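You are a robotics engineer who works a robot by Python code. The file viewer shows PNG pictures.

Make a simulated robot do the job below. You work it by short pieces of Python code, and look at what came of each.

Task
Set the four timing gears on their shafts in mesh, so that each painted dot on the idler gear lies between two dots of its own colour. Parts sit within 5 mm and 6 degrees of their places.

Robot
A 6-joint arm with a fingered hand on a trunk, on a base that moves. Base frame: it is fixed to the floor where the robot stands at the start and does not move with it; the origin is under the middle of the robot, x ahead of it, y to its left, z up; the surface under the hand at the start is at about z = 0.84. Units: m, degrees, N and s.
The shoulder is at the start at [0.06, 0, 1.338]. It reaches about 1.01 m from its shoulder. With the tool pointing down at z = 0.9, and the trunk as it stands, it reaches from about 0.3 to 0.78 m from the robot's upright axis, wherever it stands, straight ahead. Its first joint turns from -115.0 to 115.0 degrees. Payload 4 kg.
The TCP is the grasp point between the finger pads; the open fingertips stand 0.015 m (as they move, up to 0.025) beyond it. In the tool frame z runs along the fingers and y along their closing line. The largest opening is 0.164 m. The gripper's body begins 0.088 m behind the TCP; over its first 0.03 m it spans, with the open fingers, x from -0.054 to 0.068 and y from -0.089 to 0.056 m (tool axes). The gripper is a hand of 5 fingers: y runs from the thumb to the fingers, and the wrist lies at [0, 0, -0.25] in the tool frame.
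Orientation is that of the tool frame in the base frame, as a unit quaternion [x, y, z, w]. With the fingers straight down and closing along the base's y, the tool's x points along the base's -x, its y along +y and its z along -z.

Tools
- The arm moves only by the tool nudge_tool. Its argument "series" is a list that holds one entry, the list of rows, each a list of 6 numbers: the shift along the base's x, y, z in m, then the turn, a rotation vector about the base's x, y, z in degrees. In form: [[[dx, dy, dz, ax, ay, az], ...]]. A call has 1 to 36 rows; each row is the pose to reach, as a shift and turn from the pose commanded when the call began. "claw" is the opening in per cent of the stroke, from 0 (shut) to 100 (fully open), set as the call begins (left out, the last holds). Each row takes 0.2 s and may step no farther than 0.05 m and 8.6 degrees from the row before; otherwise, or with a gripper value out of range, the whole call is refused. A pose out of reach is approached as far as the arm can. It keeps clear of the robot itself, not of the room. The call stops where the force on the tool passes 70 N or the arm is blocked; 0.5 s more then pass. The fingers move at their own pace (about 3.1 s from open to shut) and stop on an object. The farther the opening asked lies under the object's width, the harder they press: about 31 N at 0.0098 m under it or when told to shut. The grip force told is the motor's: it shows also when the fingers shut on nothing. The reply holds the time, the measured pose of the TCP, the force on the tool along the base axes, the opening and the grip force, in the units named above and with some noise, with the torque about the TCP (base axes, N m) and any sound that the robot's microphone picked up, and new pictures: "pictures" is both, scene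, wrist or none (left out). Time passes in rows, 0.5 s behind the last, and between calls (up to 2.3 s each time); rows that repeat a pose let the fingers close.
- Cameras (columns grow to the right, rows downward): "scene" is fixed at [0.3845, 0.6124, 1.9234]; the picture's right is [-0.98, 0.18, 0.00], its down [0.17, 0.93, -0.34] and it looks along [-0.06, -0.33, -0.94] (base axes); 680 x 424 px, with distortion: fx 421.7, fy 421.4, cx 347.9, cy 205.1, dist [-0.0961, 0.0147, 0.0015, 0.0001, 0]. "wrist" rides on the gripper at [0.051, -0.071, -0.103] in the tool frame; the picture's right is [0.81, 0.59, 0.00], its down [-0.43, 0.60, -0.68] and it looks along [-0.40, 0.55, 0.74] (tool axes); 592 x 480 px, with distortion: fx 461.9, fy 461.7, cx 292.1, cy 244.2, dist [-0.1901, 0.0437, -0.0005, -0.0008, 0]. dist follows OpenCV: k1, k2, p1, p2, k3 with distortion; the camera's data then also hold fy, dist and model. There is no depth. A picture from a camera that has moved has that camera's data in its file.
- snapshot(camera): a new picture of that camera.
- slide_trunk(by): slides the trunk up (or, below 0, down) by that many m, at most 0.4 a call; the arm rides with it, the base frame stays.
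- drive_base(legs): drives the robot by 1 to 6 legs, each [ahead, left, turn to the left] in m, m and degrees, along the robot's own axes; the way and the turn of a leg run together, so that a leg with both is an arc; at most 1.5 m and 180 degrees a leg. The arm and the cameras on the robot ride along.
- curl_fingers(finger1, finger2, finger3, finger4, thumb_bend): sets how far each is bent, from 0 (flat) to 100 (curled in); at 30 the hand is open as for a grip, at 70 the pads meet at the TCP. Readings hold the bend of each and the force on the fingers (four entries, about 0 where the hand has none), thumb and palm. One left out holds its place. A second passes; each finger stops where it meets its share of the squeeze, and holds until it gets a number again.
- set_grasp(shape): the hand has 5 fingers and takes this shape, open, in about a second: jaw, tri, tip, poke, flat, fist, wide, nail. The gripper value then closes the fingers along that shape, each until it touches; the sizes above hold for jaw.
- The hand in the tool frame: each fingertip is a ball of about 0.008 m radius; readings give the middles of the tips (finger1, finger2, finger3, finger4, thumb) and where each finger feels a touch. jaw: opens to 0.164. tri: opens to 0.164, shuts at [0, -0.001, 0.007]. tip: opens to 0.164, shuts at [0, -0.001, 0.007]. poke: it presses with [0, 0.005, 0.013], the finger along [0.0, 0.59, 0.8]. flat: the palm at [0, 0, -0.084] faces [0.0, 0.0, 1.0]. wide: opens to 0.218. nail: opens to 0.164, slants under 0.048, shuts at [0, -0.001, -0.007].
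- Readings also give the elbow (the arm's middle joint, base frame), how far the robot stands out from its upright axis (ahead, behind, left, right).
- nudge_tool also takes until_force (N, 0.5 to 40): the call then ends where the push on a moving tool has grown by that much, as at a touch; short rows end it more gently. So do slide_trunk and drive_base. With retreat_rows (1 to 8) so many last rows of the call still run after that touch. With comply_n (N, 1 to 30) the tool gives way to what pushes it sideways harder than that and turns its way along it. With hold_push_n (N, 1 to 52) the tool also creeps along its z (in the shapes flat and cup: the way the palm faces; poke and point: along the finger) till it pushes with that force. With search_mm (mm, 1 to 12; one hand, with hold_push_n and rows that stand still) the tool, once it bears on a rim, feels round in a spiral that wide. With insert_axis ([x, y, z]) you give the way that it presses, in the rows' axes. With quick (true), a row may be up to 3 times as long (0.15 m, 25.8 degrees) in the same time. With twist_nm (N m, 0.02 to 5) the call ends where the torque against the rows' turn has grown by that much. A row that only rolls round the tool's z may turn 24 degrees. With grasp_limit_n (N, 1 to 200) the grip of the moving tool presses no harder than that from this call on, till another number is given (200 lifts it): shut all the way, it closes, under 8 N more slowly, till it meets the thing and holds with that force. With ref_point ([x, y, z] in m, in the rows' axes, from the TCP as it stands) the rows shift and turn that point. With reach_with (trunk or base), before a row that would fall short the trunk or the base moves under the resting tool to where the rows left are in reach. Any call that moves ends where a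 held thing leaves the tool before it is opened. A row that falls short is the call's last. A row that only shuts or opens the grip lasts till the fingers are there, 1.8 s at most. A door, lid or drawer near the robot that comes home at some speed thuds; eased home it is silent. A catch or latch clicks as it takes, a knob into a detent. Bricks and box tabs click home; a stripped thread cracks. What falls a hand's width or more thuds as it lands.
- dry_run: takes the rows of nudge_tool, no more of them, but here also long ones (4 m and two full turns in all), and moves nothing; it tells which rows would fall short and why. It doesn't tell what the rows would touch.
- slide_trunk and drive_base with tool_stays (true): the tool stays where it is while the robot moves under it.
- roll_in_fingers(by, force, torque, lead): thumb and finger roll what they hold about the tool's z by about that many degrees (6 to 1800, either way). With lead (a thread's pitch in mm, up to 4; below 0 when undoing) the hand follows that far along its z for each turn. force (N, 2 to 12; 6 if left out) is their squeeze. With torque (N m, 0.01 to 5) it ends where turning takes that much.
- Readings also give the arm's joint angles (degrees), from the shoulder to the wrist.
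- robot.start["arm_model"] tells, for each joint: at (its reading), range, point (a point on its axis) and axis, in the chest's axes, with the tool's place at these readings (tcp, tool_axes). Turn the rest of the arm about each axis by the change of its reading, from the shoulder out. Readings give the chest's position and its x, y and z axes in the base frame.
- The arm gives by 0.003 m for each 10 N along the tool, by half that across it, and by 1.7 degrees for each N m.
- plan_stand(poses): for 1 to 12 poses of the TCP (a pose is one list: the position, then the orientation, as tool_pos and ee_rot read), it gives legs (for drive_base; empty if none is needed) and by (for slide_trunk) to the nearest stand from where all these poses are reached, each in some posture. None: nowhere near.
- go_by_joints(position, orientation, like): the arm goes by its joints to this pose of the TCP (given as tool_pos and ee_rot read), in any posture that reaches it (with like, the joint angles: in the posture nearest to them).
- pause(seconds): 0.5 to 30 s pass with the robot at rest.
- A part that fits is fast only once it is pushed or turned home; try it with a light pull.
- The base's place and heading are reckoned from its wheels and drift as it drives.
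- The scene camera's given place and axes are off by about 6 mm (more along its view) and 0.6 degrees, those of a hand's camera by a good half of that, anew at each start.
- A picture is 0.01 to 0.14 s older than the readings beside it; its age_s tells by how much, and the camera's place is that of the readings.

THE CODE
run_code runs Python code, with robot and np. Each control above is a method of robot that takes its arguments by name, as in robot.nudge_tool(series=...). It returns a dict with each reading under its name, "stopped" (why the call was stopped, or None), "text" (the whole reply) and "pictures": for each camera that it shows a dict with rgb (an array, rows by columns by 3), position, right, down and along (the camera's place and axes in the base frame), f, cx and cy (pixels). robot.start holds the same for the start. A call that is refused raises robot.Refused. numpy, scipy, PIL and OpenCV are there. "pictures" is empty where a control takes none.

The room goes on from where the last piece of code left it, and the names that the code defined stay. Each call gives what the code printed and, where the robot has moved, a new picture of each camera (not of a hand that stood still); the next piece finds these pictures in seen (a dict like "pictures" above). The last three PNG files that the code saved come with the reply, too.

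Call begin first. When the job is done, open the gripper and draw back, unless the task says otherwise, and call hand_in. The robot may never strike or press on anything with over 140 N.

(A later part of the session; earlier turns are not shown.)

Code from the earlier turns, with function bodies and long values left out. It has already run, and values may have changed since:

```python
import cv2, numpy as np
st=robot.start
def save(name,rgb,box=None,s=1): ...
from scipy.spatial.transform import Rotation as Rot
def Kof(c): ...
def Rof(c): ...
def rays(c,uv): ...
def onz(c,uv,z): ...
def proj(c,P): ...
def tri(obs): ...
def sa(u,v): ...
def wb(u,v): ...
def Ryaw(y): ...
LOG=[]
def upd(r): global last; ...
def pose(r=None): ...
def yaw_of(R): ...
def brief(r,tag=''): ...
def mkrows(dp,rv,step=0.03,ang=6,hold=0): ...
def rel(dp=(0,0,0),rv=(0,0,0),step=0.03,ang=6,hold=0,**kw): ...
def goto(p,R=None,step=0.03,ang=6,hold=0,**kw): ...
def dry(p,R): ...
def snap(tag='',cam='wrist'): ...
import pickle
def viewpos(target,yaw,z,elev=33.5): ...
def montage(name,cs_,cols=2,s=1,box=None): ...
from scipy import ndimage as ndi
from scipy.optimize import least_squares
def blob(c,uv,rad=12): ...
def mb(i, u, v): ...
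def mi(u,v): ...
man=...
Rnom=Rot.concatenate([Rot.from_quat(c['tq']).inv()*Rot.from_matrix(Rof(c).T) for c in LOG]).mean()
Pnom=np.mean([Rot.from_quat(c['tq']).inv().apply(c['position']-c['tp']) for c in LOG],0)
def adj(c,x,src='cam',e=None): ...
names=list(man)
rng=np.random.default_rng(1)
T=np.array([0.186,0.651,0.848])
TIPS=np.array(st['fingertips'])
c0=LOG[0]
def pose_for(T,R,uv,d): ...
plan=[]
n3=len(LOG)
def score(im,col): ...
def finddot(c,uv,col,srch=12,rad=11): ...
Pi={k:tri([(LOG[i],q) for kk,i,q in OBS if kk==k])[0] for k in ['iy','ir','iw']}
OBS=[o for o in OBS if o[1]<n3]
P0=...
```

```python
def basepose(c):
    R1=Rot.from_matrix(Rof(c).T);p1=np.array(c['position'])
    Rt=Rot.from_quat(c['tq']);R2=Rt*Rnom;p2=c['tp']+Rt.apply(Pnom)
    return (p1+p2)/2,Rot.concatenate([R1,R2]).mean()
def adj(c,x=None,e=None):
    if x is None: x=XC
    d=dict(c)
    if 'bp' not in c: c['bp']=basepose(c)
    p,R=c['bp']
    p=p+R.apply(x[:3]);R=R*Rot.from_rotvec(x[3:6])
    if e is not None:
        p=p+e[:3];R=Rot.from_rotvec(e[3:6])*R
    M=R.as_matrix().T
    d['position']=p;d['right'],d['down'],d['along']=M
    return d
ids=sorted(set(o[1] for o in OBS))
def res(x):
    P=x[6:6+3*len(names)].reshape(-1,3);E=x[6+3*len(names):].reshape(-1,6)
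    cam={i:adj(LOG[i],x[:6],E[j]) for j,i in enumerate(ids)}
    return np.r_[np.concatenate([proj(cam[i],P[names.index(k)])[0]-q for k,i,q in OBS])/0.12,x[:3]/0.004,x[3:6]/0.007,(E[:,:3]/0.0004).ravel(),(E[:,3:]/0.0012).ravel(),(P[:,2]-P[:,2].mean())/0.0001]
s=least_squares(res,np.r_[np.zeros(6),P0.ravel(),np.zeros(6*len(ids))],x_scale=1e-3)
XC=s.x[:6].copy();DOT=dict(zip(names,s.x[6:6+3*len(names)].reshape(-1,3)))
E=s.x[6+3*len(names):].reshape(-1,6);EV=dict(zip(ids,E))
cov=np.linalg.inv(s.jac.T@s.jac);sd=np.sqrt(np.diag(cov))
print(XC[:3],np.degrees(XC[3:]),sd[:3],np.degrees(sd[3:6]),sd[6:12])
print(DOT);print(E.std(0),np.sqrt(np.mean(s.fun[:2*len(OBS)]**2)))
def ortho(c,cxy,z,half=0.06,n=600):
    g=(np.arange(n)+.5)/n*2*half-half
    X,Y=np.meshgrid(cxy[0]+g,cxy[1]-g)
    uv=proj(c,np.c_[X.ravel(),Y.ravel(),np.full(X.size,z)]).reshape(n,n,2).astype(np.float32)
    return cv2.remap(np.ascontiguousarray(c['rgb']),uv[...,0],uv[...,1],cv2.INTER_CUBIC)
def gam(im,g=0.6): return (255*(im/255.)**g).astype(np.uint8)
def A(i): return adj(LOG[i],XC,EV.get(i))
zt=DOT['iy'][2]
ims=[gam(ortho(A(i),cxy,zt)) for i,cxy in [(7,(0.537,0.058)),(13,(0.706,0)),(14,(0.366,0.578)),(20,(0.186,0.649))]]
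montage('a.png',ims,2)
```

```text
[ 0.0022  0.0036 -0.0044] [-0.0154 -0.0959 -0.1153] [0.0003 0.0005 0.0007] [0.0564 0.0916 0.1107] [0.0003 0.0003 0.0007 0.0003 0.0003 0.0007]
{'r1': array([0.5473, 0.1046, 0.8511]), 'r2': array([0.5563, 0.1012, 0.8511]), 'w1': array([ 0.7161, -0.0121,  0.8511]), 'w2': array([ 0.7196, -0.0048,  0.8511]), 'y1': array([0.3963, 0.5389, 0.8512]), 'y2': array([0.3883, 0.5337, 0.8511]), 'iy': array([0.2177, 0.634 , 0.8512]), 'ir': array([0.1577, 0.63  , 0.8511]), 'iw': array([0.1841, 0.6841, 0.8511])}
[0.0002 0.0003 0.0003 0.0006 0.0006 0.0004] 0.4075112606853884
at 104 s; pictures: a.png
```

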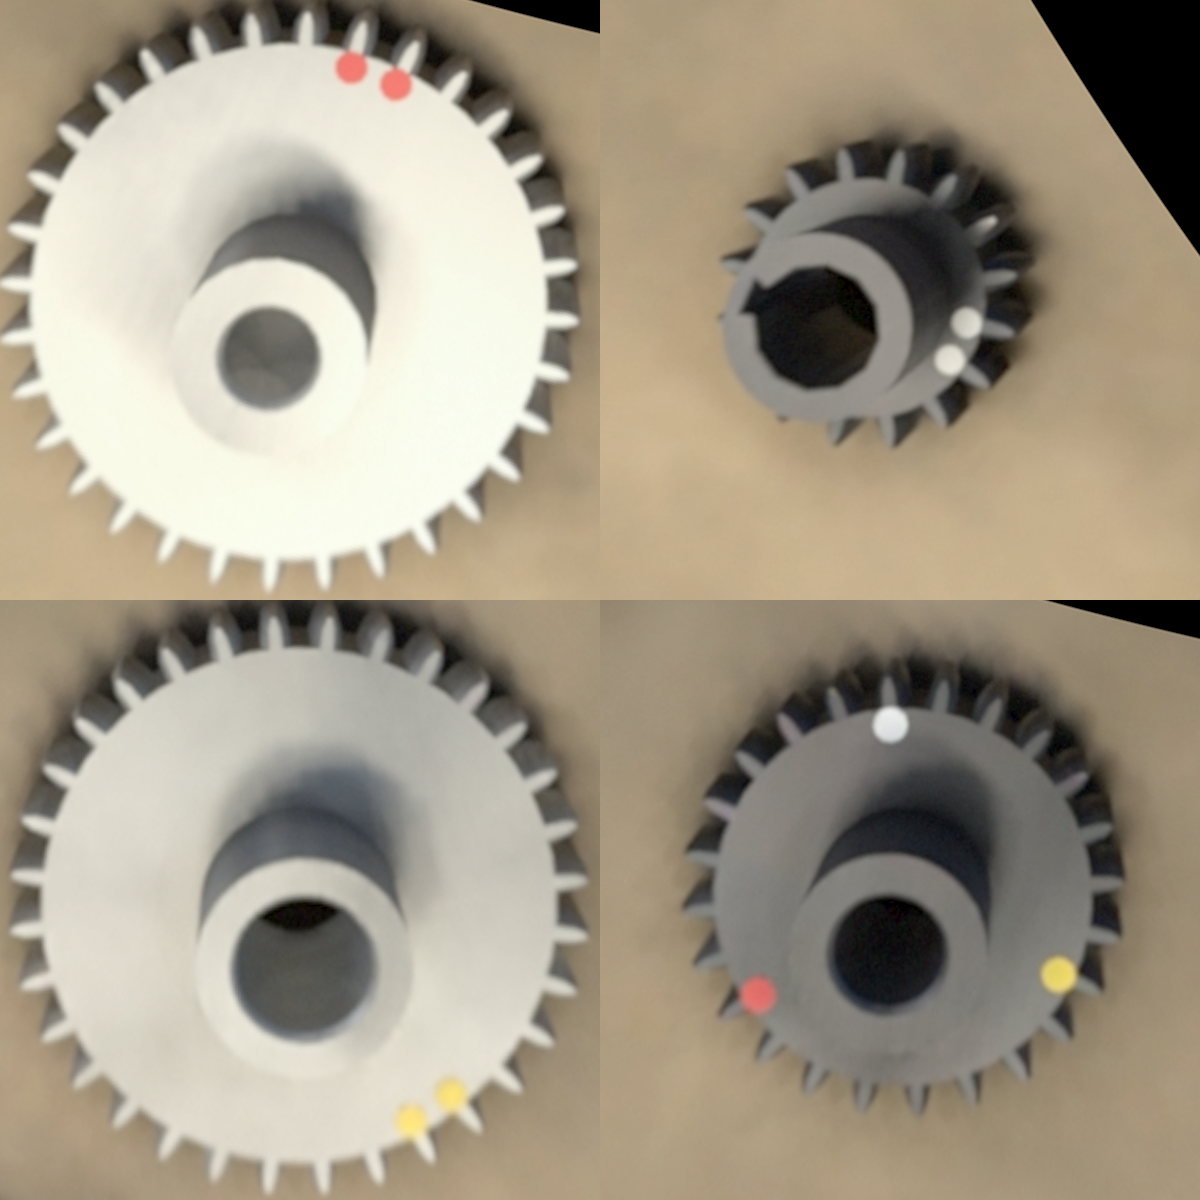

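```python
def circ(cxyz,r,th): return np.c_[cxyz[0]+r*np.cos(th),cxyz[1]+r*np.sin(th),np.full(len(th),cxyz[2])]
def edges(c,cxyz,r,th=None,w=3.0,minG=1.5,sign=0):
    if th is None: th=np.radians(np.arange(0,360,6.))
    if 'sm' not in c: c['sm']=ndi.gaussian_filter(c['rgb'].astype(float),(0.6,0.6,0))
    uv=proj(c,circ(cxyz,r,th));t=proj(c,circ(cxyz,r,th+0.01))-uv
    n=np.c_[t[:,1],-t[:,0]];n/=np.linalg.norm(n,axis=1)[:,None]
    out=proj(c,circ(cxyz,r*1.05,th))-uv
    n*=np.sign((n*out).sum(1))[:,None]
    ss=np.arange(-w-0.5,w+0.51,0.25);pts=[]
    for k in range(len(th)):
        q=uv[k]+ss[:,None]*n[k]
        if q.min()<1 or q[:,0].max()>590 or q[:,1].max()>478: continue
        pr=np.stack([ndi.map_coordinates(c['sm'][...,j],[q[:,1],q[:,0]],order=3,prefilter=False) for j in range(3)],1)
        d=(pr[4:]-pr[:-4]);g=np.linalg.norm(d,axis=1)/1.73
        if sign: g=g*(np.sign(d.sum(1))==sign)
        j=g.argmax()
        if j==0 or j==len(g)-1 or g[j]<minG: continue
        den=g[j-1]-2*g[j]+g[j+1];o=0.5*(g[j-1]-g[j+1])/den if den<0 else 0
        pts.append(np.r_[uv[k]+(ss[j+2]+o*0.25)*n[k],g[j]])
    return np.array(pts).reshape(-1,3)
def cres(c,pts,cxyz,r):
    if len(pts)==0: return np.zeros(0)
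    P=onz(c,pts[:,:2],cxyz[2]);return np.hypot(P[:,0]-cxyz[0],P[:,1]-cxyz[1])-r
def draw(c,circles,box=None,s=4,pts=None,g=1):
    x0,y0,x1,y1=box
    im=cv2.resize(np.ascontiguousarray(gam(c['rgb'],g)[y0:y1,x0:x1]),None,fx=s,fy=s,interpolation=cv2.INTER_CUBIC)
    for cx,r in circles:
        uv=proj(c,circ(cx,r,np.radians(np.arange(0,360,6.))))
        for q in (uv-[x0,y0]+.5)*s-.5: cv2.circle(im,(int(round(q[0])),int(round(q[1]))),1,(0,255,0),-1)
    if pts is not None:
        for q in (np.array(pts)[:,:2]-[x0,y0]+.5)*s-.5: cv2.circle(im,(int(round(q[0])),int(round(q[1]))),2,(255,0,255),-1)
    return im
def boxat(c,P,h):
    u,v=proj(c,P)[0];u=int(np.clip(u,h,592-h));v=int(np.clip(v,h,480-h));return (u-h,v-h,u+h,v+h)
G={'red':dict(v=[7,8,9],c=[0.5353,0.0577],hub=0.0175,bore=0.009,root=0.0516),
   'blk':dict(v=[10,11,12,13],c=[0.6995,0.0007],hub=0.017,bore=0.011,root=0.0236),
   'yel':dict(v=[14,15,16],c=[0.366,0.577],hub=0.0195,bore=0.013,root=0.0516),
   'idl':dict(v=[17,18,19,20],c=[0.1865,0.6494],hub=0.0175,bore=0.0105,root=0.0376)}
for k,g in G.items():
    x=np.r_[g['c'],zt+0.018,g['hub'],g['bore'],g['root']]
    cams=[A(i) for i in g['v']];nv=len(cams)
    x=np.r_[x,np.zeros(3*nv)]
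    for it,w in enumerate([5,3,2,2]):
        D=[]
        for j,c in enumerate(cams):
            e=x[6+3*j:9+3*j]
            D.append((edges(c,np.r_[x[:2],x[2]]+e,x[3],w=w),edges(c,np.r_[x[:2],x[2]]+e,x[4],w=w),edges(c,np.r_[x[:2],zt]+e,x[5],w=min(w,3))))
        def res(x):
            o=[]
            for j,c in enumerate(cams):
                e=x[6+3*j:9+3*j]
                o+= [cres(c,D[j][0],np.r_[x[:2],x[2]]+e,x[3]),cres(c,D[j][1],np.r_[x[:2],x[2]]+e,x[4]),cres(c,D[j][2],np.r_[x[:2],zt]+e,x[5])]
            return np.r_[np.concatenate(o)/0.00015,x[6:]/0.0004*2]
        s=least_squares(res,x,loss='cauchy',x_scale=1e-3);x=s.x
    print(k,x[:6]*1000,np.median(np.abs(s.fun))*.15,x[6:]*1000)
    g.update(c=x[:2],ztop=x[2],hub=x[3],bore=x[4],root=x[5],e=x[6:].reshape(-1,3))
ims=[]
for k,g in G.items():
    for j in (0,2):
        c=A(g['v'][j]);e=g['e'][j]
        ims.append(draw(c,[(np.r_[g['c'],g['ztop']]+e,g['hub']),(np.r_[g['c'],g['ztop']]+e,g['bore']),(np.r_[g['c'],zt]+e,g['root']),(np.r_[g['c'],zt]+e,g['hub'])],boxat(c,np.r_[g['c'],zt+.005],75),3,g=0.7))
montage('a.png',ims,4)
```

```text
red [534.7529  57.5489 869.0436  17.8626   9.4369  51.6639] 0.056019820663919674 [-0.0353  0.0088 -0.0314  0.4365  0.0775 -0.7311 -0.0434 -0.4327  0.2081]
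blk [699.3732   0.4324 869.1322  16.9812  11.1801  23.8076] 0.08382873340535314 [-0.1275 -0.3824  0.0098  0.8086  0.0197 -0.6583 -0.0053  0.964  -0.476   0.0527  0.0231  0.2978]
yel [365.7925 576.7858 869.0674  19.9077  13.3075  51.5926] 0.07788920078359574 [ 0.0051 -0.0377 -0.2127 -0.412   0.134   0.4479  0.0876 -0.0613 -0.0081]
idl [186.4814 649.3655 869.2319  17.9686  10.8587  37.7359] 0.08205537509405406 [ 0.0489 -0.128  -0.0843 -0.0481 -0.0143 -0.2257 -0.1046  0.0171 -0.0776  0.1032  0.3344  0.2341]
at 104 s; pictures: a.png
```

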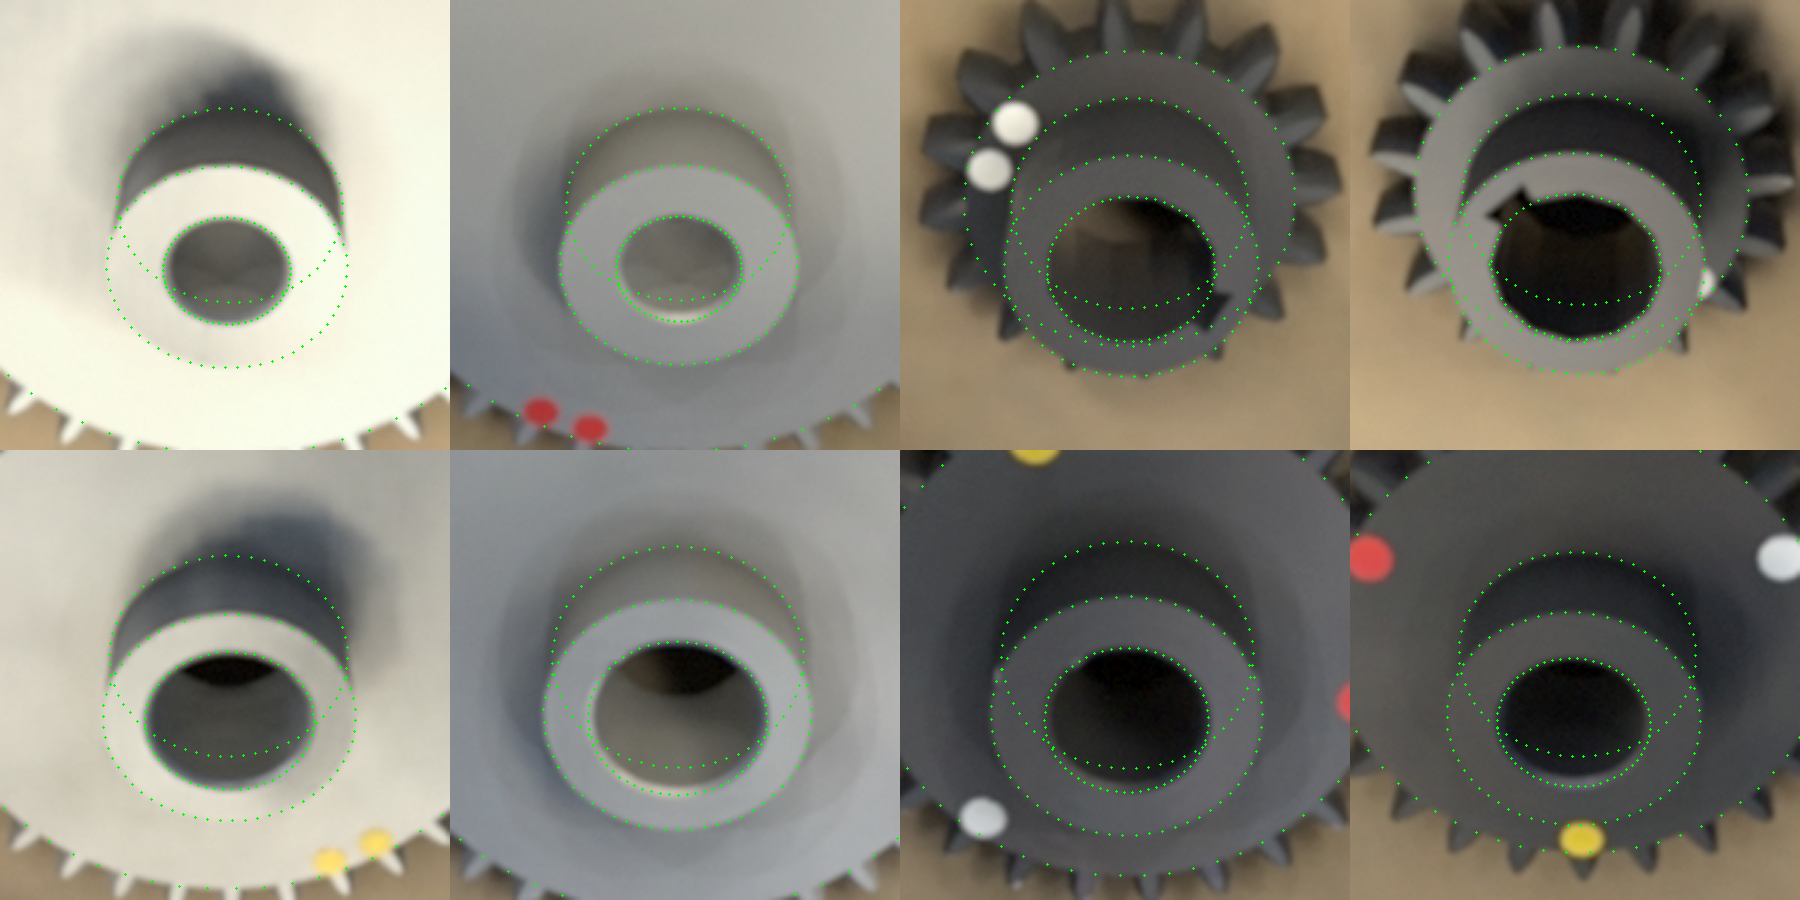

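```python
SHm={'crank':{0:(324,87),2:(1040-592,101),3:(1324-1184,76),4:(125,683-480),5:(800-592,763-480),6:(1509-1184,777-480)},
 'idl':{0:(309.5,175),1:(281,156),2:(902-592,175),3:(1445-1184,174),4:(260,675-480),5:(866-592,689-480),6:(1483-1184,691-480)},
 'red':{0:(197.5,216),1:(115,222),2:(699-592,92),3:(1408-1184,301),4:(354,783-480),5:(1050-592,705-480),6:(1648-1184,568-480)},
 'yel':{0:(402.5,234),1:(423,249),2:(908-592,307),3:(1652-1184,133),5:(760-592,512-480),6:(1290-1184,648-480)}}
SH={}
for k,d in SHm.items():
    P,e=tri([(A(i),uv) for i,uv in d.items()]);SH[k]=P;print(k,P*1000,np.round(e,1))
ims=[]
for k in SH:
    for i in (2,3,6):
        c=A(i)
        ims.append(draw(c,[(SH[k],0.009),(SH[k]-[0,0,0.028],0.017)],boxat(c,SH[k]-[0,0,0.014],55),4))
montage('a.png',ims,3)
```

```text
crank [290.3136 231.2976 925.3465] [2.6 1.7 4.9 0.8 2.  0.5]
idl [337.1128 282.775  925.8597] [1.7 1.2 1.4 3.3 2.  0.9 0.1]
red [432.3431 262.1806 925.778 ] [1.7 3.2 2.  1.5 1.  1.2 0.6]
yel [307.6787 375.4614 926.0511] [1.8 2.5 1.2 2.6 0.7 0.6]
at 104 s; pictures: a.png
```

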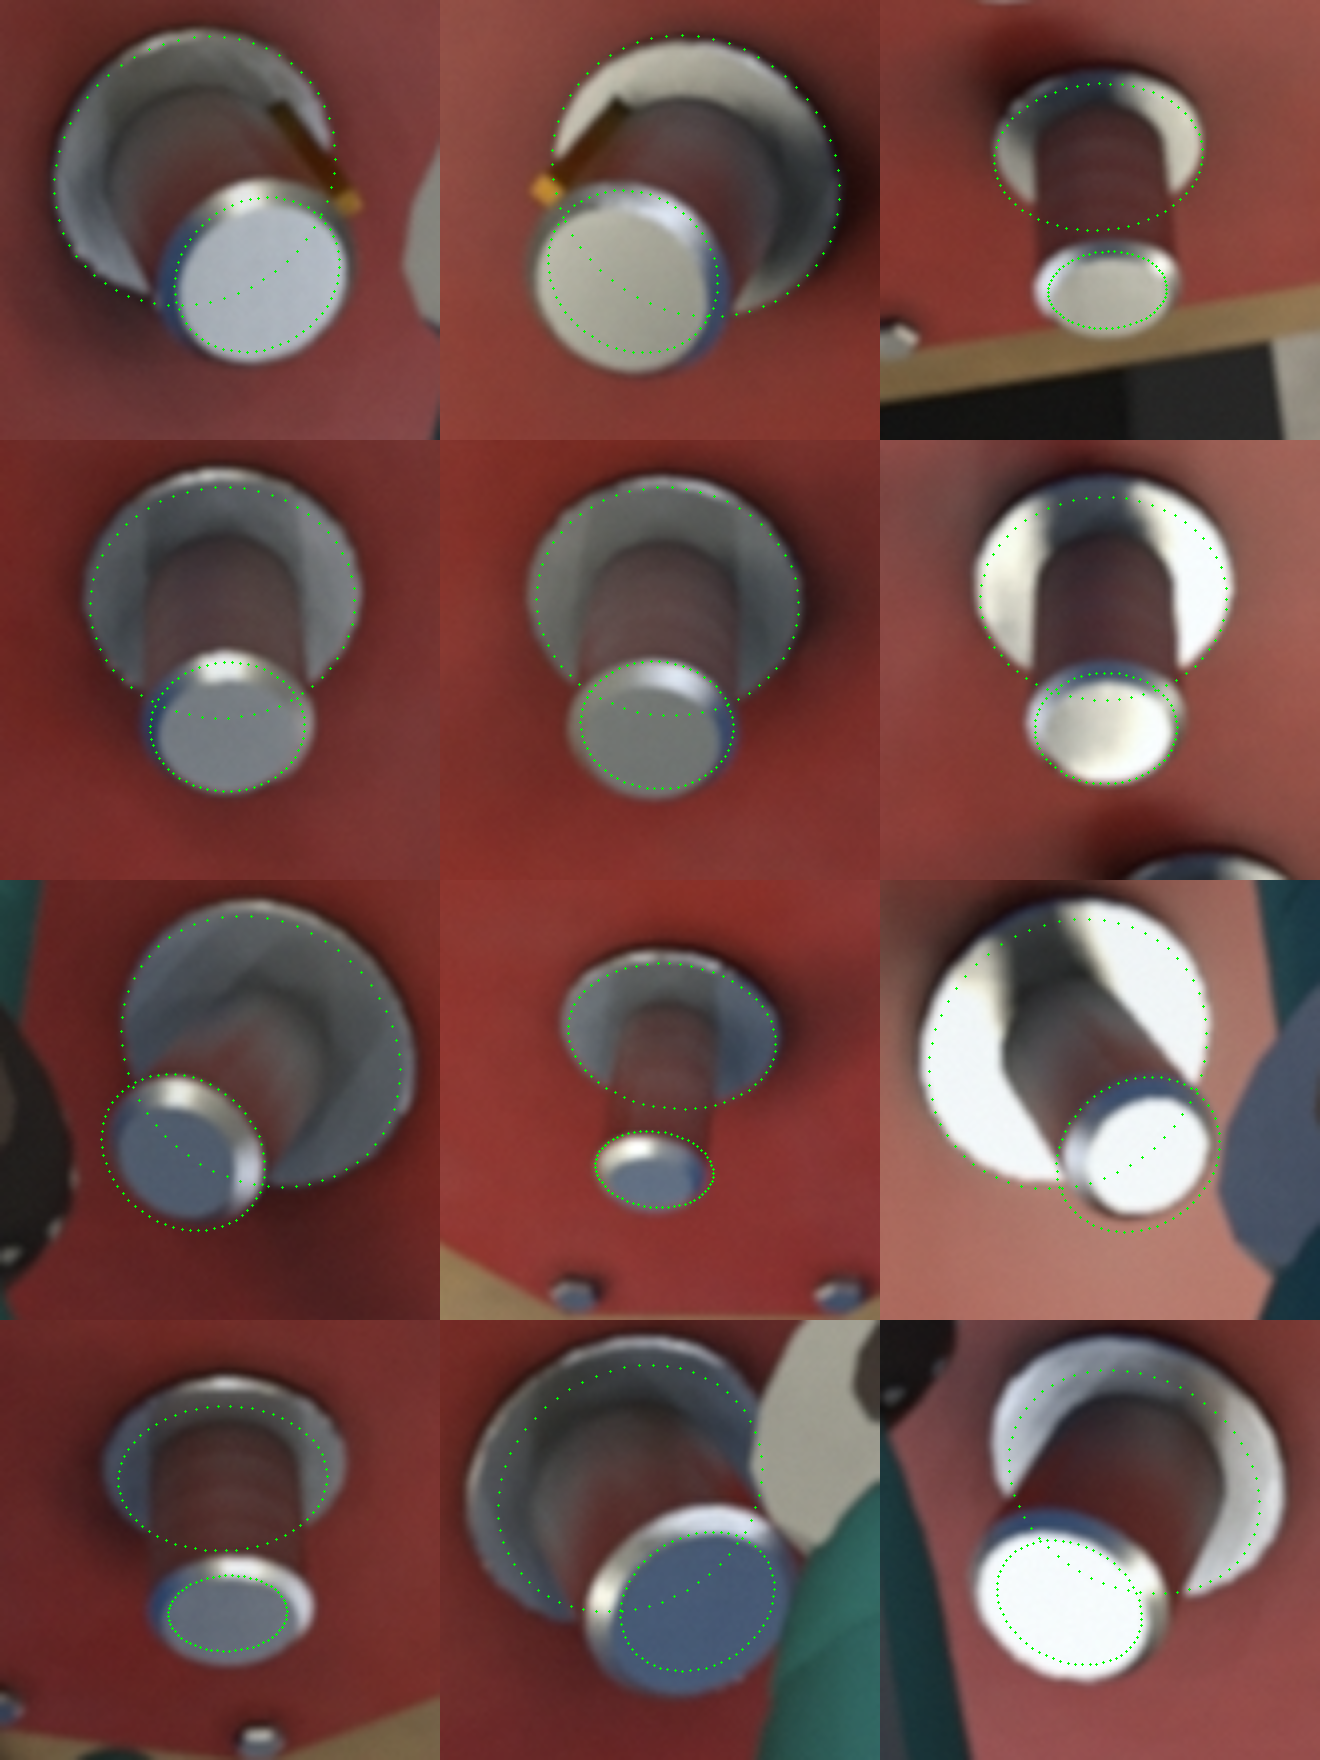

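```python
def redimg(c):
    d=dict(c);im=c['rgb'].astype(float)
    red=(im[...,0]-(im[...,1]+im[...,2])/2)
    d['sm']=ndi.gaussian_filter(np.repeat(red[...,None],3,2),(0.6,0.6,0));return d
ks=['crank','idl','red','yel'];views=list(range(7))
x=np.r_[np.concatenate([SH[k][:2] for k in ks]),0.9245,0.8965,[0.0105,0.010,0.0085,0.0125],[0.017,0.018,0.018,0.020],np.zeros(42)]
def shcams(x): return [adj(LOG[i],XC,x[18+6*j:24+6*j]) for j,i in enumerate(views)]
for it,w in enumerate([5,3,2,1.5]):
    cams=[redimg(c) for c in shcams(x)];D=[]
    for j,c in enumerate(cams):
        for n,k in enumerate(ks):
            if views[j] not in SHm[k]: continue
            cx=x[2*n:2*n+2];az=np.arctan2(*(c['position'][:2]-cx)[::-1])
            D.append((j,n,edges(c,np.r_[cx,x[8]],x[10+n],w=w,sign=1,minG=4,th=az+np.radians(np.arange(-130,131,5.))),
                      edges(c,np.r_[cx,x[9]],x[14+n],w=w,sign=1,minG=4,th=az+np.radians(np.arange(-120,121,5.)))))
    def res(x):
        cams=shcams(x);o=[]
        for j,n,a,b in D:
            cx=x[2*n:2*n+2]
            o+=[cres(cams[j],a,np.r_[cx,x[8]],x[10+n]),cres(cams[j],b,np.r_[cx,x[9]],x[14+n])]
        E=x[18:].reshape(-1,6)
        o=np.concatenate(o)/0.0002
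        return np.r_[np.sign(o)*np.sqrt(np.log1p(o*o)),3*(E[:,:3]/0.0004).ravel(),3*(E[:,3:]/0.0012).ravel()]
    s=least_squares(res,x,x_scale=1e-3,max_nfev=25);x=s.x
    print(x[:18]*1000,np.median(np.abs(s.fun)))
XS=x.copy()
SHC={k:x[2*n:2*n+2].copy() for n,k in enumerate(ks)}
for k in ['crank','red','yel']:
    d=SHC[k]-SHC['idl'];print(k,np.hypot(*d)*1000,np.degrees(np.arctan2(d[1],d[0])))
print(x[18:].reshape(-1,6)*1000)
cams=shcams(x)
for j,i in enumerate(views): EV[i]=x[18+6*j:24+6*j]
ims=[]
for n,k in enumerate(ks):
    for i in (2,3,4,6):
        c=cams[i]
        ims.append(draw(c,[(np.r_[SHC[k],x[8]],x[10+n]),(np.r_[SHC[k],x[9]],x[14+n]),(np.r_[SHC[k],x[9]],x[10+n])],boxat(c,SH[k]-[0,0,0.014],55),4))
montage('a.png',ims,4)
```

```text
[290.4144 231.281  337.3256 282.9324 432.773  262.2114 307.4337 375.8641 924.9105 894.0641  10.9137   9.9086   8.4274  12.476   17.2232  18.2163  18.2205
  20.2577] 0.6077381786412765
[290.4105 231.28   337.3155 282.9246 432.7623 262.2018 307.4218 375.8427 924.9312 893.9984  10.9156   9.9078   8.4231  12.4833  17.2023  18.1985  18.2002
  20.2366] 0.5938449955343567
[290.4108 231.2804 337.3152 282.9246 432.7618 262.202  307.4209 375.8438 924.9321 893.9976  10.915    9.9077   8.423   12.4847  17.2018  18.198   18.1996
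  20.2366] 0.5958487758522968
[290.4092 231.2802 337.3122 282.9236 432.7552 262.2002 307.4176 375.8412 924.9385 894.0027  10.9149   9.9081   8.4263  12.4861  17.2013  18.198   18.2002
  20.2369] 0.5917817273743076
crank 69.76345616228456 -132.24595199477923
red 97.66691066077163 -12.250396625701008
yel 97.60820536015764 107.83465071623331
[[ 0.427  -0.0228  0.4077  0.3722 -1.9747  0.2272]
 [-0.2483  0.3397 -0.6139 -0.1787  0.6925  0.7748]
 [ 0.2499 -0.1956  0.2135 -0.0323 -0.1385 -0.4842]
 [-0.729   0.4633 -0.1659  0.5672  0.7321  0.2156]
 [ 0.4848 -0.3987  0.0521 -0.879  -0.8701 -0.2116]
 [-0.0857 -0.2216  0.1464 -0.5972  0.0466 -0.9429]
 [-0.0979  0.0367 -0.0395  0.0542  0.4036  0.4835]]
at 104 s; pictures: a.png
```

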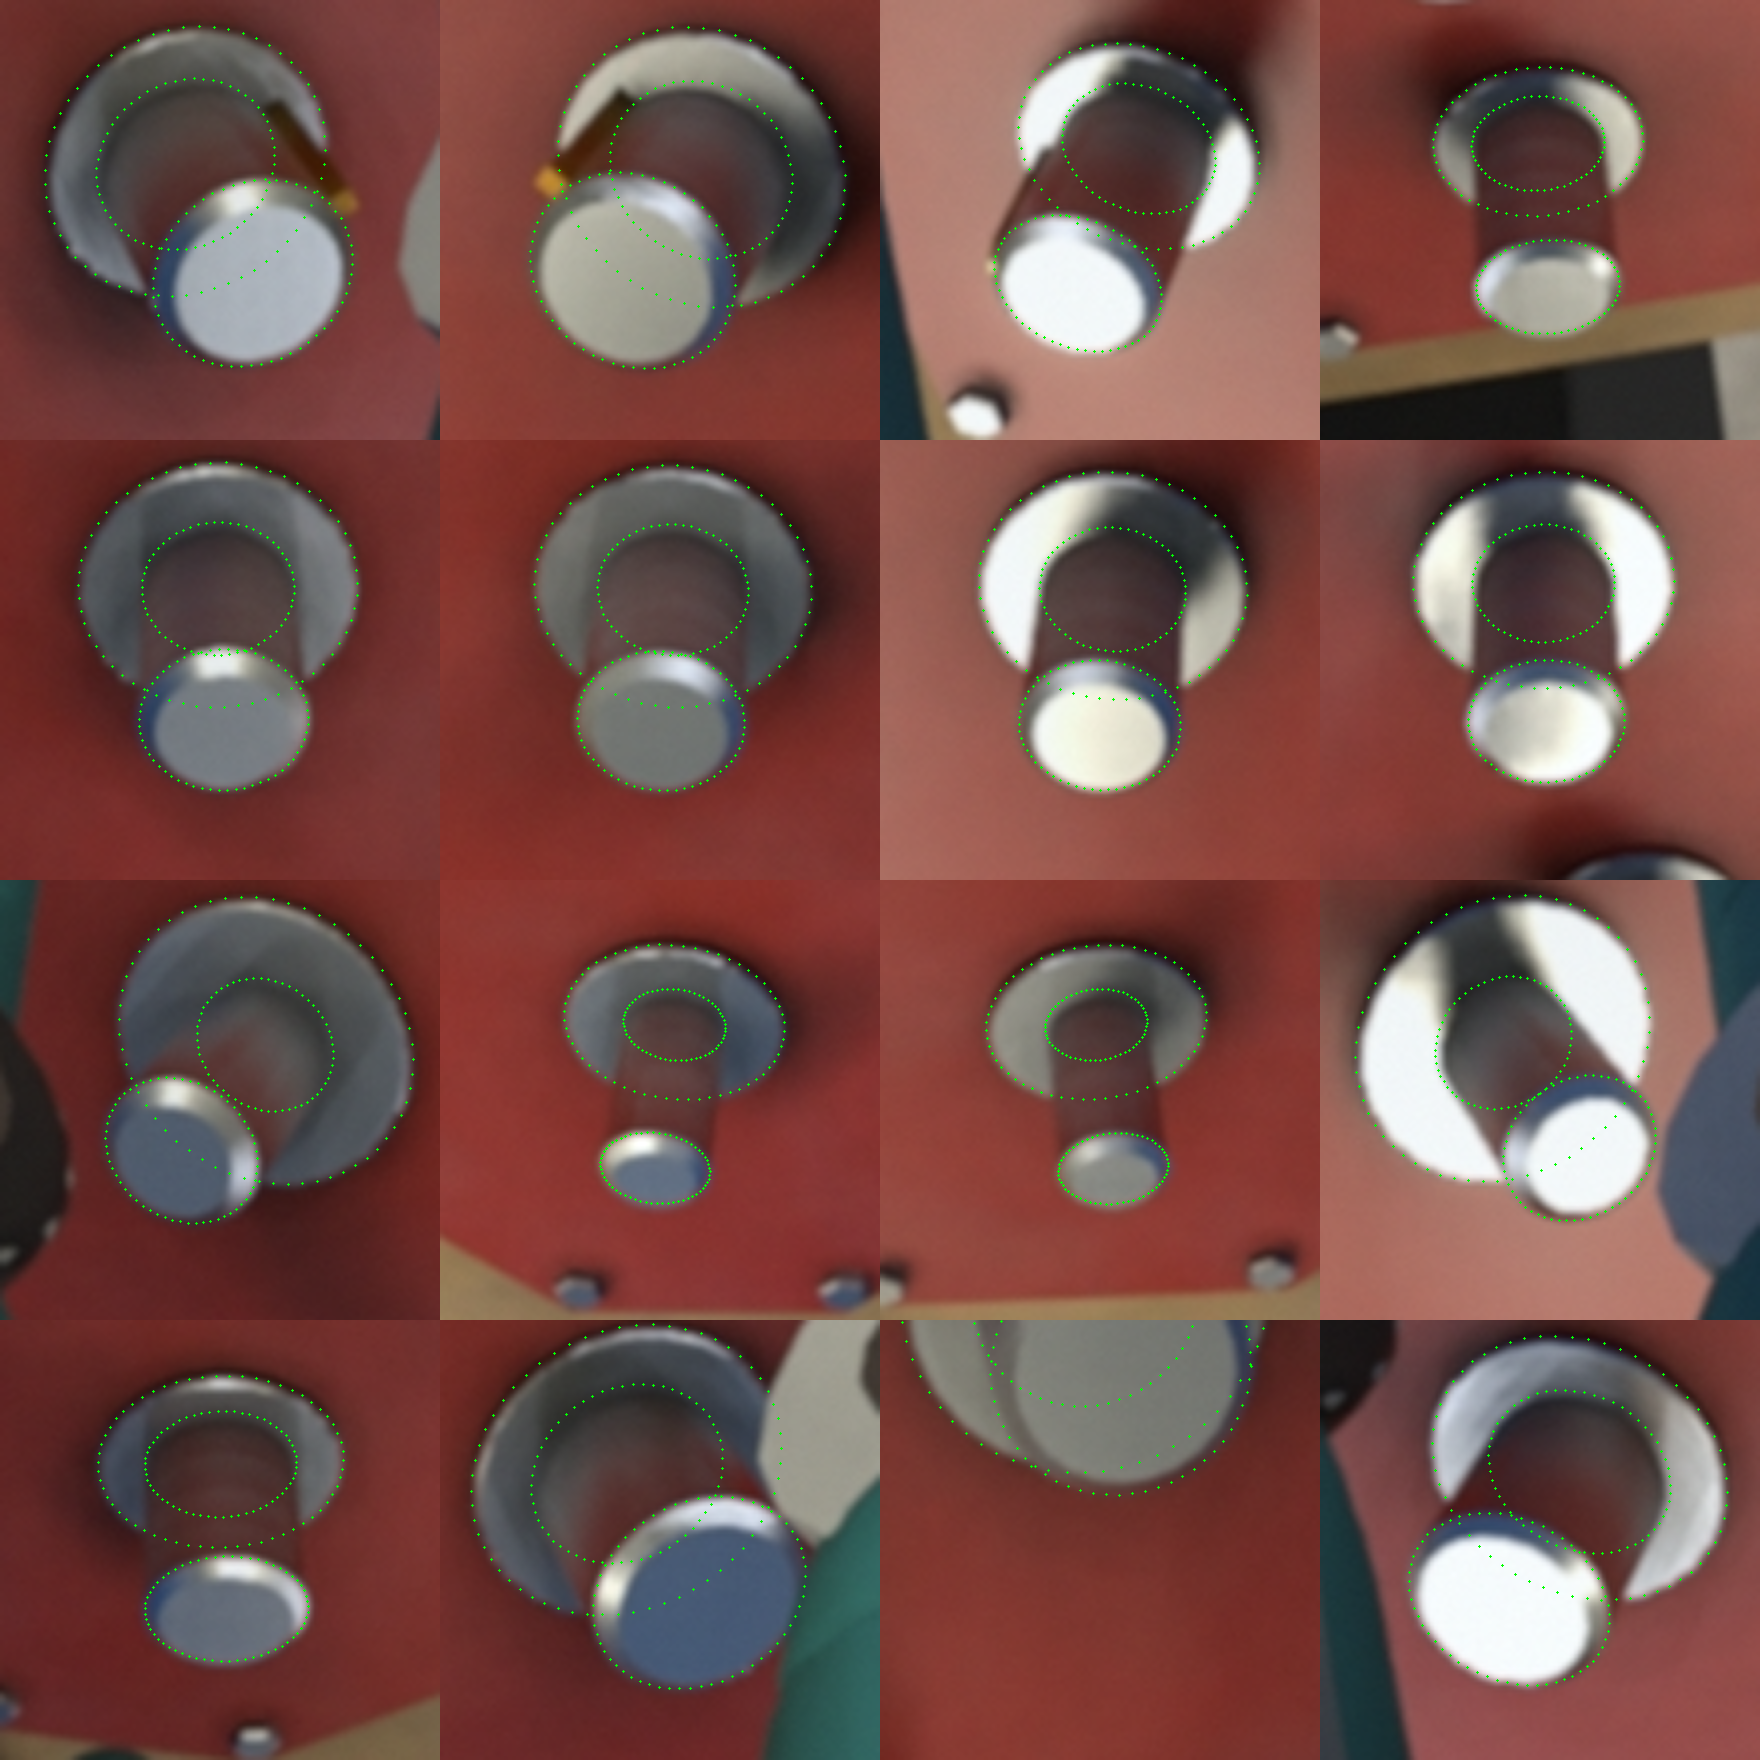

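```python
def crop_uv(i,k,u,v,h=55,s=4):
    b=boxat(A(i),SH[k]-[0,0,0.014],h);return (b[0]+(u+.5)/s-.5,b[1]+(v+.5)/s-.5)
Pk,e=tri([(A(2),crop_uv(2,'crank',344,202)),(A(3),crop_uv(3,'crank',549-440,181)),(A(0),(160+661/4,20+188/4))])
d=Pk[:2]-SHC['crank'];print('key',Pk,e,np.hypot(*d),np.degrees(np.arctan2(d[1],d[0])))
ims=[gam(ortho(A(i),SHC['crank'],Pk[2],0.02,500),0.7) for i in (0,2,3)]
g=G['blk']
ims+=[gam(ortho(A(i),g['c']+g['e'][j][:2],g['ztop']+g['e'][j][2],0.02,500),0.6) for j,i in list(enumerate(g['v']))[1:]]
montage('a.png',ims,3)
def ang(p,c): return np.degrees(np.arctan2(p[1]-c[1],p[0]-c[0]))
for k,gk in [('r1','red'),('r2','red'),('w1','blk'),('w2','blk'),('y1','yel'),('y2','yel'),('iw','idl'),('ir','idl'),('iy','idl')]:
    print(k,ang(DOT[k],G[gk]['c']),np.hypot(*(DOT[k][:2]-G[gk]['c'])))
r=goto([0.19,0.645,0.99],40);brief(r)
ims=[]
for shp in ['jaw','tri']:
    r=upd(robot.set_grasp(shape=shp))
    for cl in [50,35,22]:
        r=rel(hold=8,claw=cl);print(shp,cl,r['width'],r['bend'],r['fingertips'])
        if cl<40: ims.append(snap('hand'))
montage('b.png',ims,2)
```

```text
key [0.2822 0.2221 0.9204] [0.2973616512518138, 0.14298711222540753, 0.24773315207410682] 0.012308097519360506 -131.85811898032057
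r1 75.01448098142876 0.04867096155582515
r2 63.76951488155191 0.04864961185404814
w1 -36.96151183801712 0.020895237079142745
w2 -14.427716763453533 0.02085034889470264
y1 -51.1675629894063 0.04863631693767946
y2 -62.41347195354577 0.04861638760824064
iw 93.89962242568176 0.034810580861469625
ir -146.0327799086671 0.03474958936648304
iy -26.127127751969322 0.03481935739212468
 t 104.9 p [0.1924 0.645  0.991 ] ypr [39.99  0.11 -0.04] F [0.4, 0.2, -0.2] T [-0.01, 0.05, 0.01] w 0.1639 ff 0.0 stop None
jaw 50 0.0817 [50.0, 50.0, 50.0, 50.0, 50.0] [[0.0459, -0.0147, 0.0071], [0.029, 0.0397, 0.007], [-0.0294, 0.04, 0.0073], [-0.0466, -0.0154, 0.0067], [-0.0002, -0.0488, 0.0061]]
jaw 35 0.0584 [56.0, 56.0, 56.0, 56.0, 56.0] [[0.0348, -0.0113, 0.0063], [0.0223, 0.0301, 0.0074], [-0.0219, 0.0305, 0.0073], [-0.0351, -0.0115, 0.0059], [-0.0003, -0.0369, 0.0057]]
jaw 22 0.0365 [61.0, 61.0, 61.0, 61.0, 61.0] [[0.025, -0.0077, 0.0061], [0.0153, 0.0218, 0.0065], [-0.015, 0.0218, 0.0068], [-0.0253, -0.0078, 0.0056], [-0.0003, -0.0261, 0.0063]]
tri 50 0.0821 [0.0, 50.0, 50.0, 0.0, 50.0] [[0.1121, -0.0364, -0.0104], [0.0288, 0.0402, 0.0059], [-0.0278, 0.0396, 0.0066], [-0.1122, -0.0357, -0.0098], [-0.0004, -0.0498, 0.0076]]
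tri 35 0.0565 [0.0, 56.0, 56.0, 0.0, 56.0] [[0.1114, -0.0369, -0.0099], [0.0206, 0.0301, 0.0074], [-0.0207, 0.0299, 0.0068], [-0.1112, -0.037, -0.0101], [-0.0002, -0.0365, 0.0072]]
tri 22 0.0365 [0.0, 61.0, 61.0, 0.0, 61.0] [[0.111, -0.0358, -0.0087], [0.0157, 0.0212, 0.0066], [-0.0162, 0.0208, 0.0063], [-0.111, -0.0359, -0.0089], [-0.0002, -0.0253, 0.0061]]
at 125 s; pictures: scene, wrist, a.png, b.png
```

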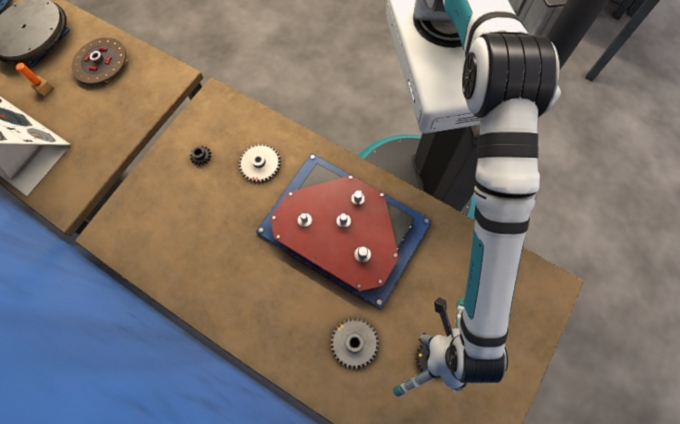

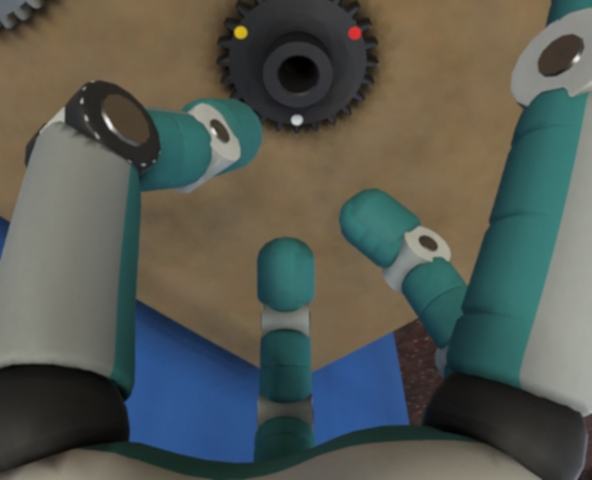

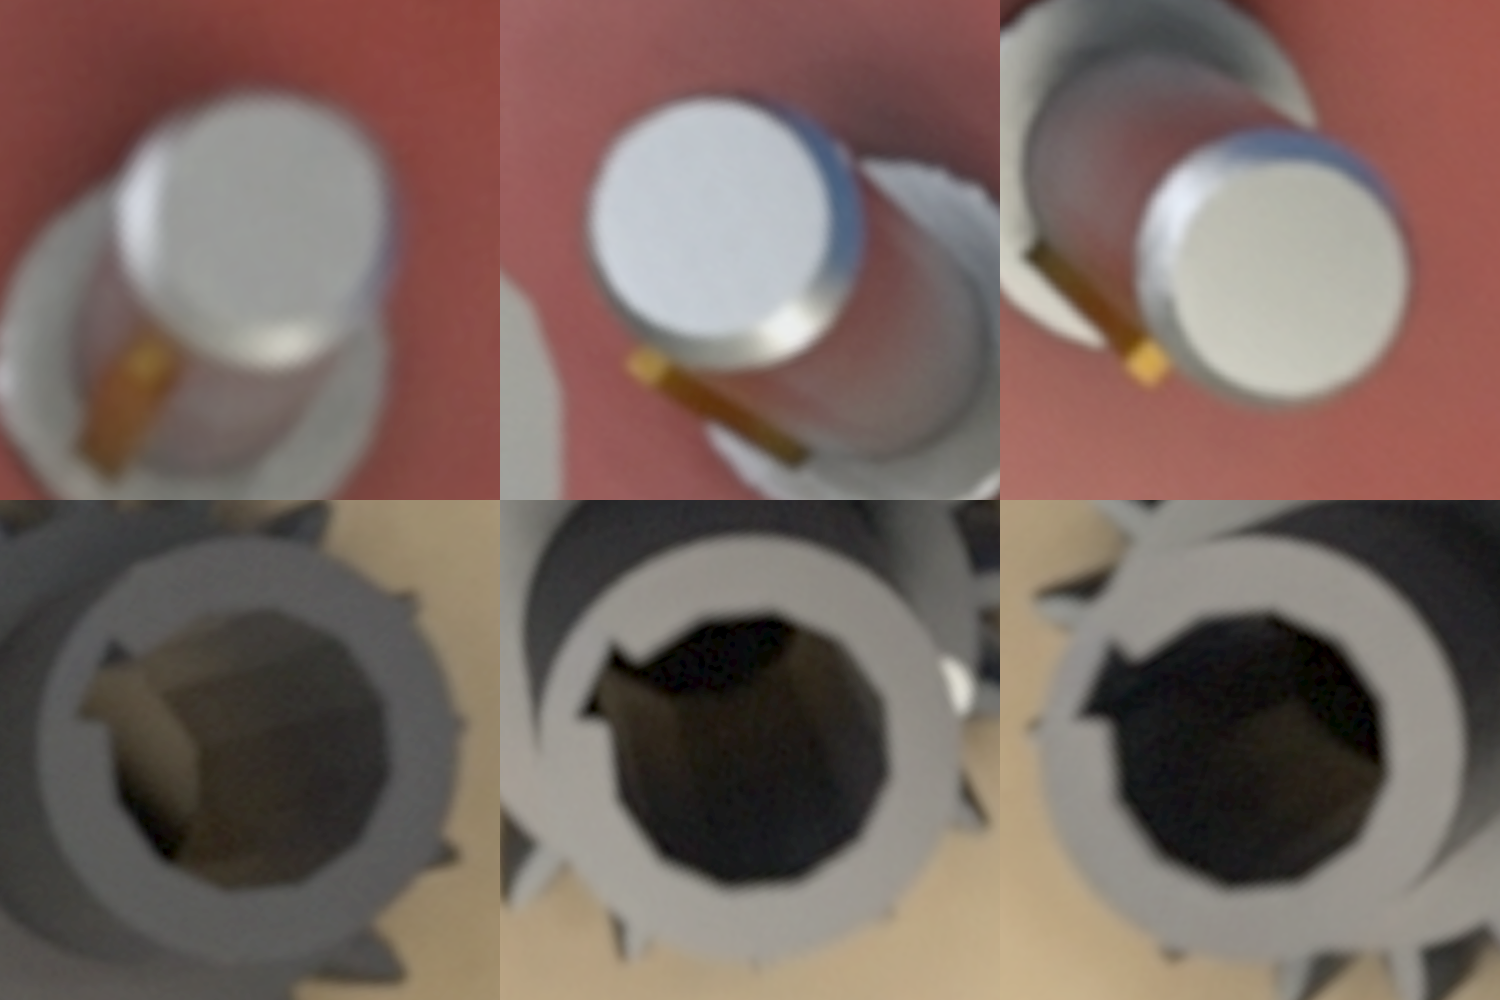

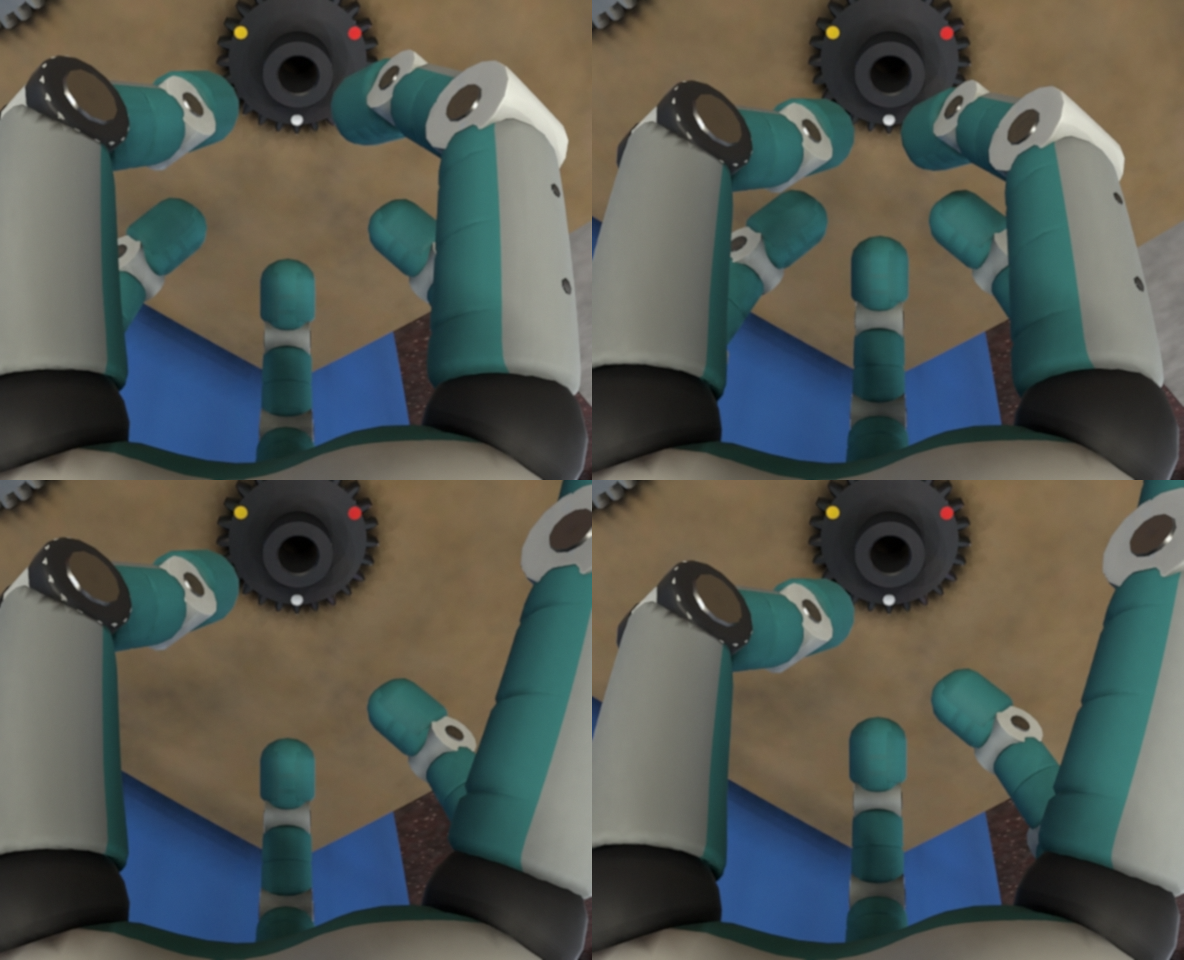

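```python
r=upd(robot.set_grasp(shape='jaw'))
r=goto([0.45,0.45,1.01],-10,claw=42);brief(r)
gb=G['blk']['c']
r=goto([gb[0],gb[1],1.0],-80);brief(r)
r=goto([gb[0],gb[1],0.905],-80,hold=2);brief(r)
def toolpose(c):
    p,R=basepose(c);Rt=R*Rnom.inv();return p-Rt.apply(Pnom),Rt
def fitgear(c,g,xy0,ztop,its=(6,3,2),face=True,th=None):
    x=np.r_[xy0,ztop]
    for w in its:
        a=edges(c,x,g['hub'],w=w);b=edges(c,x,g['bore'],w=w);d=edges(c,x-[0,0,0.018],g['root'],w=min(w,3)) if face else np.zeros((0,3))
        def res(y): return np.r_[cres(c,a,y,g['hub']),cres(c,b,y,g['bore']),cres(c,d,y-[0,0,0.018],g['root']),(y[2]-ztop)*1.0]/0.00015
        s=least_squares(res,x,loss='cauchy',x_scale=1e-3);x=s.x
    return x,np.median(np.abs(s.fun))*.15
def drawgear(c,g,x,h=120,s=3):
    return draw(c,[(x,g['hub']),(x,g['bore']),(x-[0,0,0.018],g['root'])],boxat(c,x-[0,0,.01],h),s,g=0.7)
c=snap('pre_blk');ca=adj(c)
x,q=fitgear(ca,G['blk'],gb,0.8691);print(x,q,toolpose(c)[0])
save('a.png',drawgear(ca,G['blk'],x))
```

```text
t 128.9 p [0.4514 0.4469 1.0092] ypr [-9.98 -0.13  0.22] F [-0.1, 1.2, 0.1] T [-0.04, -0.02, 0.01] w 0.0677 ff 0.1 stop None
 t 133.7 p [0.6981 0.0048 1.0006] ypr [-80.02   0.15  -0.18] F [0.1, -1.3, 0.4] T [0.01, -0.03, 0.01] w 0.0677 ff 0.0 stop None
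 t 135.0 p [ 0.7008 -0.0003  0.9054] ypr [-80.02   0.15  -0.18] F [-0.2, 0.6, 0.4] T [0.03, -0.01, -0.01] w 0.0677 ff 0.1 stop None
[0.7002 0.0004 0.8688] 0.07779047395927231 [ 0.7002 -0.0003  0.9055]
at 135 s; pictures: scene, wrist, a.png
```

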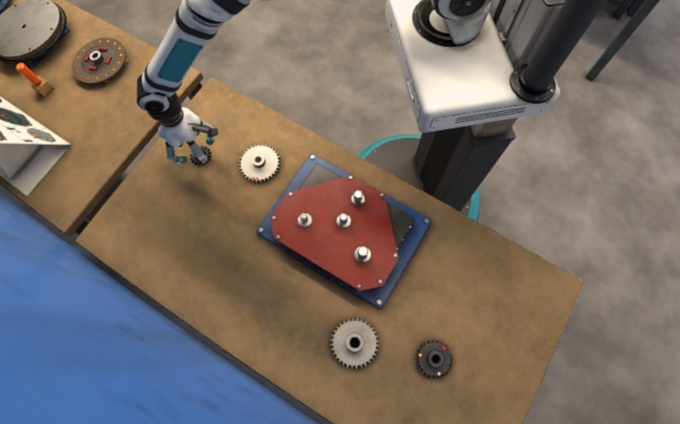

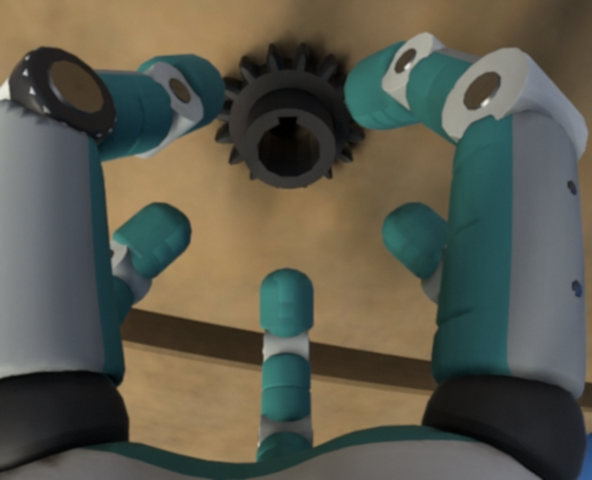

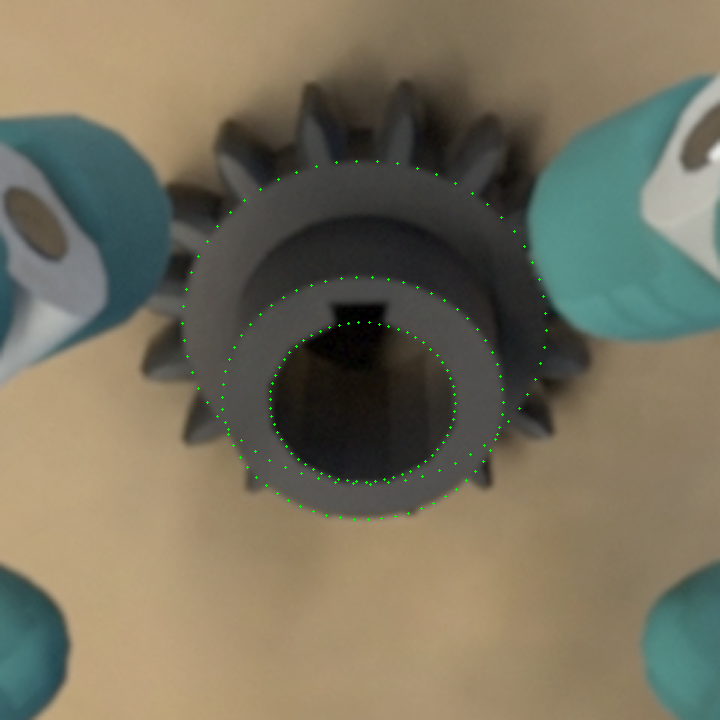

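```python
def gear_in_tool(c,x):
    p,R=toolpose(c);return R.inv().apply(x-p)
r=rel([0,0.0006,-0.037],step=0.01,hold=2,until_force=5);brief(r)
c=snap('pre_blk2');ca=adj(c)
x,q=fitgear(ca,G['blk'],gb,0.8691);print(x,q,toolpose(c)[0],gear_in_tool(c,x))
save('a.png',drawgear(ca,G['blk'],x))
print(r['fingertips'],r['finger forces'])
```

```text
t 137.0 p [ 0.6984 -0.0015  0.8671] ypr [-80.02   0.15  -0.18] F [0.7, -0.3, -0.2] T [-0.04, 0.0, -0.01] w 0.0677 ff 0.0 stop None
[0.6997 0.0002 0.8684] 0.06562010780426526 [ 0.6984 -0.0009  0.8672] [ 0.0008  0.0014 -0.0012]
[[0.0399, -0.0132, 0.0065], [0.0247, 0.0345, 0.0068], [-0.0243, 0.035, 0.007], [-0.0401, -0.0132, 0.0071], [0.0001, -0.0425, 0.0069]] [0.0, 0.0, 0.0, 0.1, 0.0, 0.0]
at 137 s; pictures: scene, wrist, a.png
```

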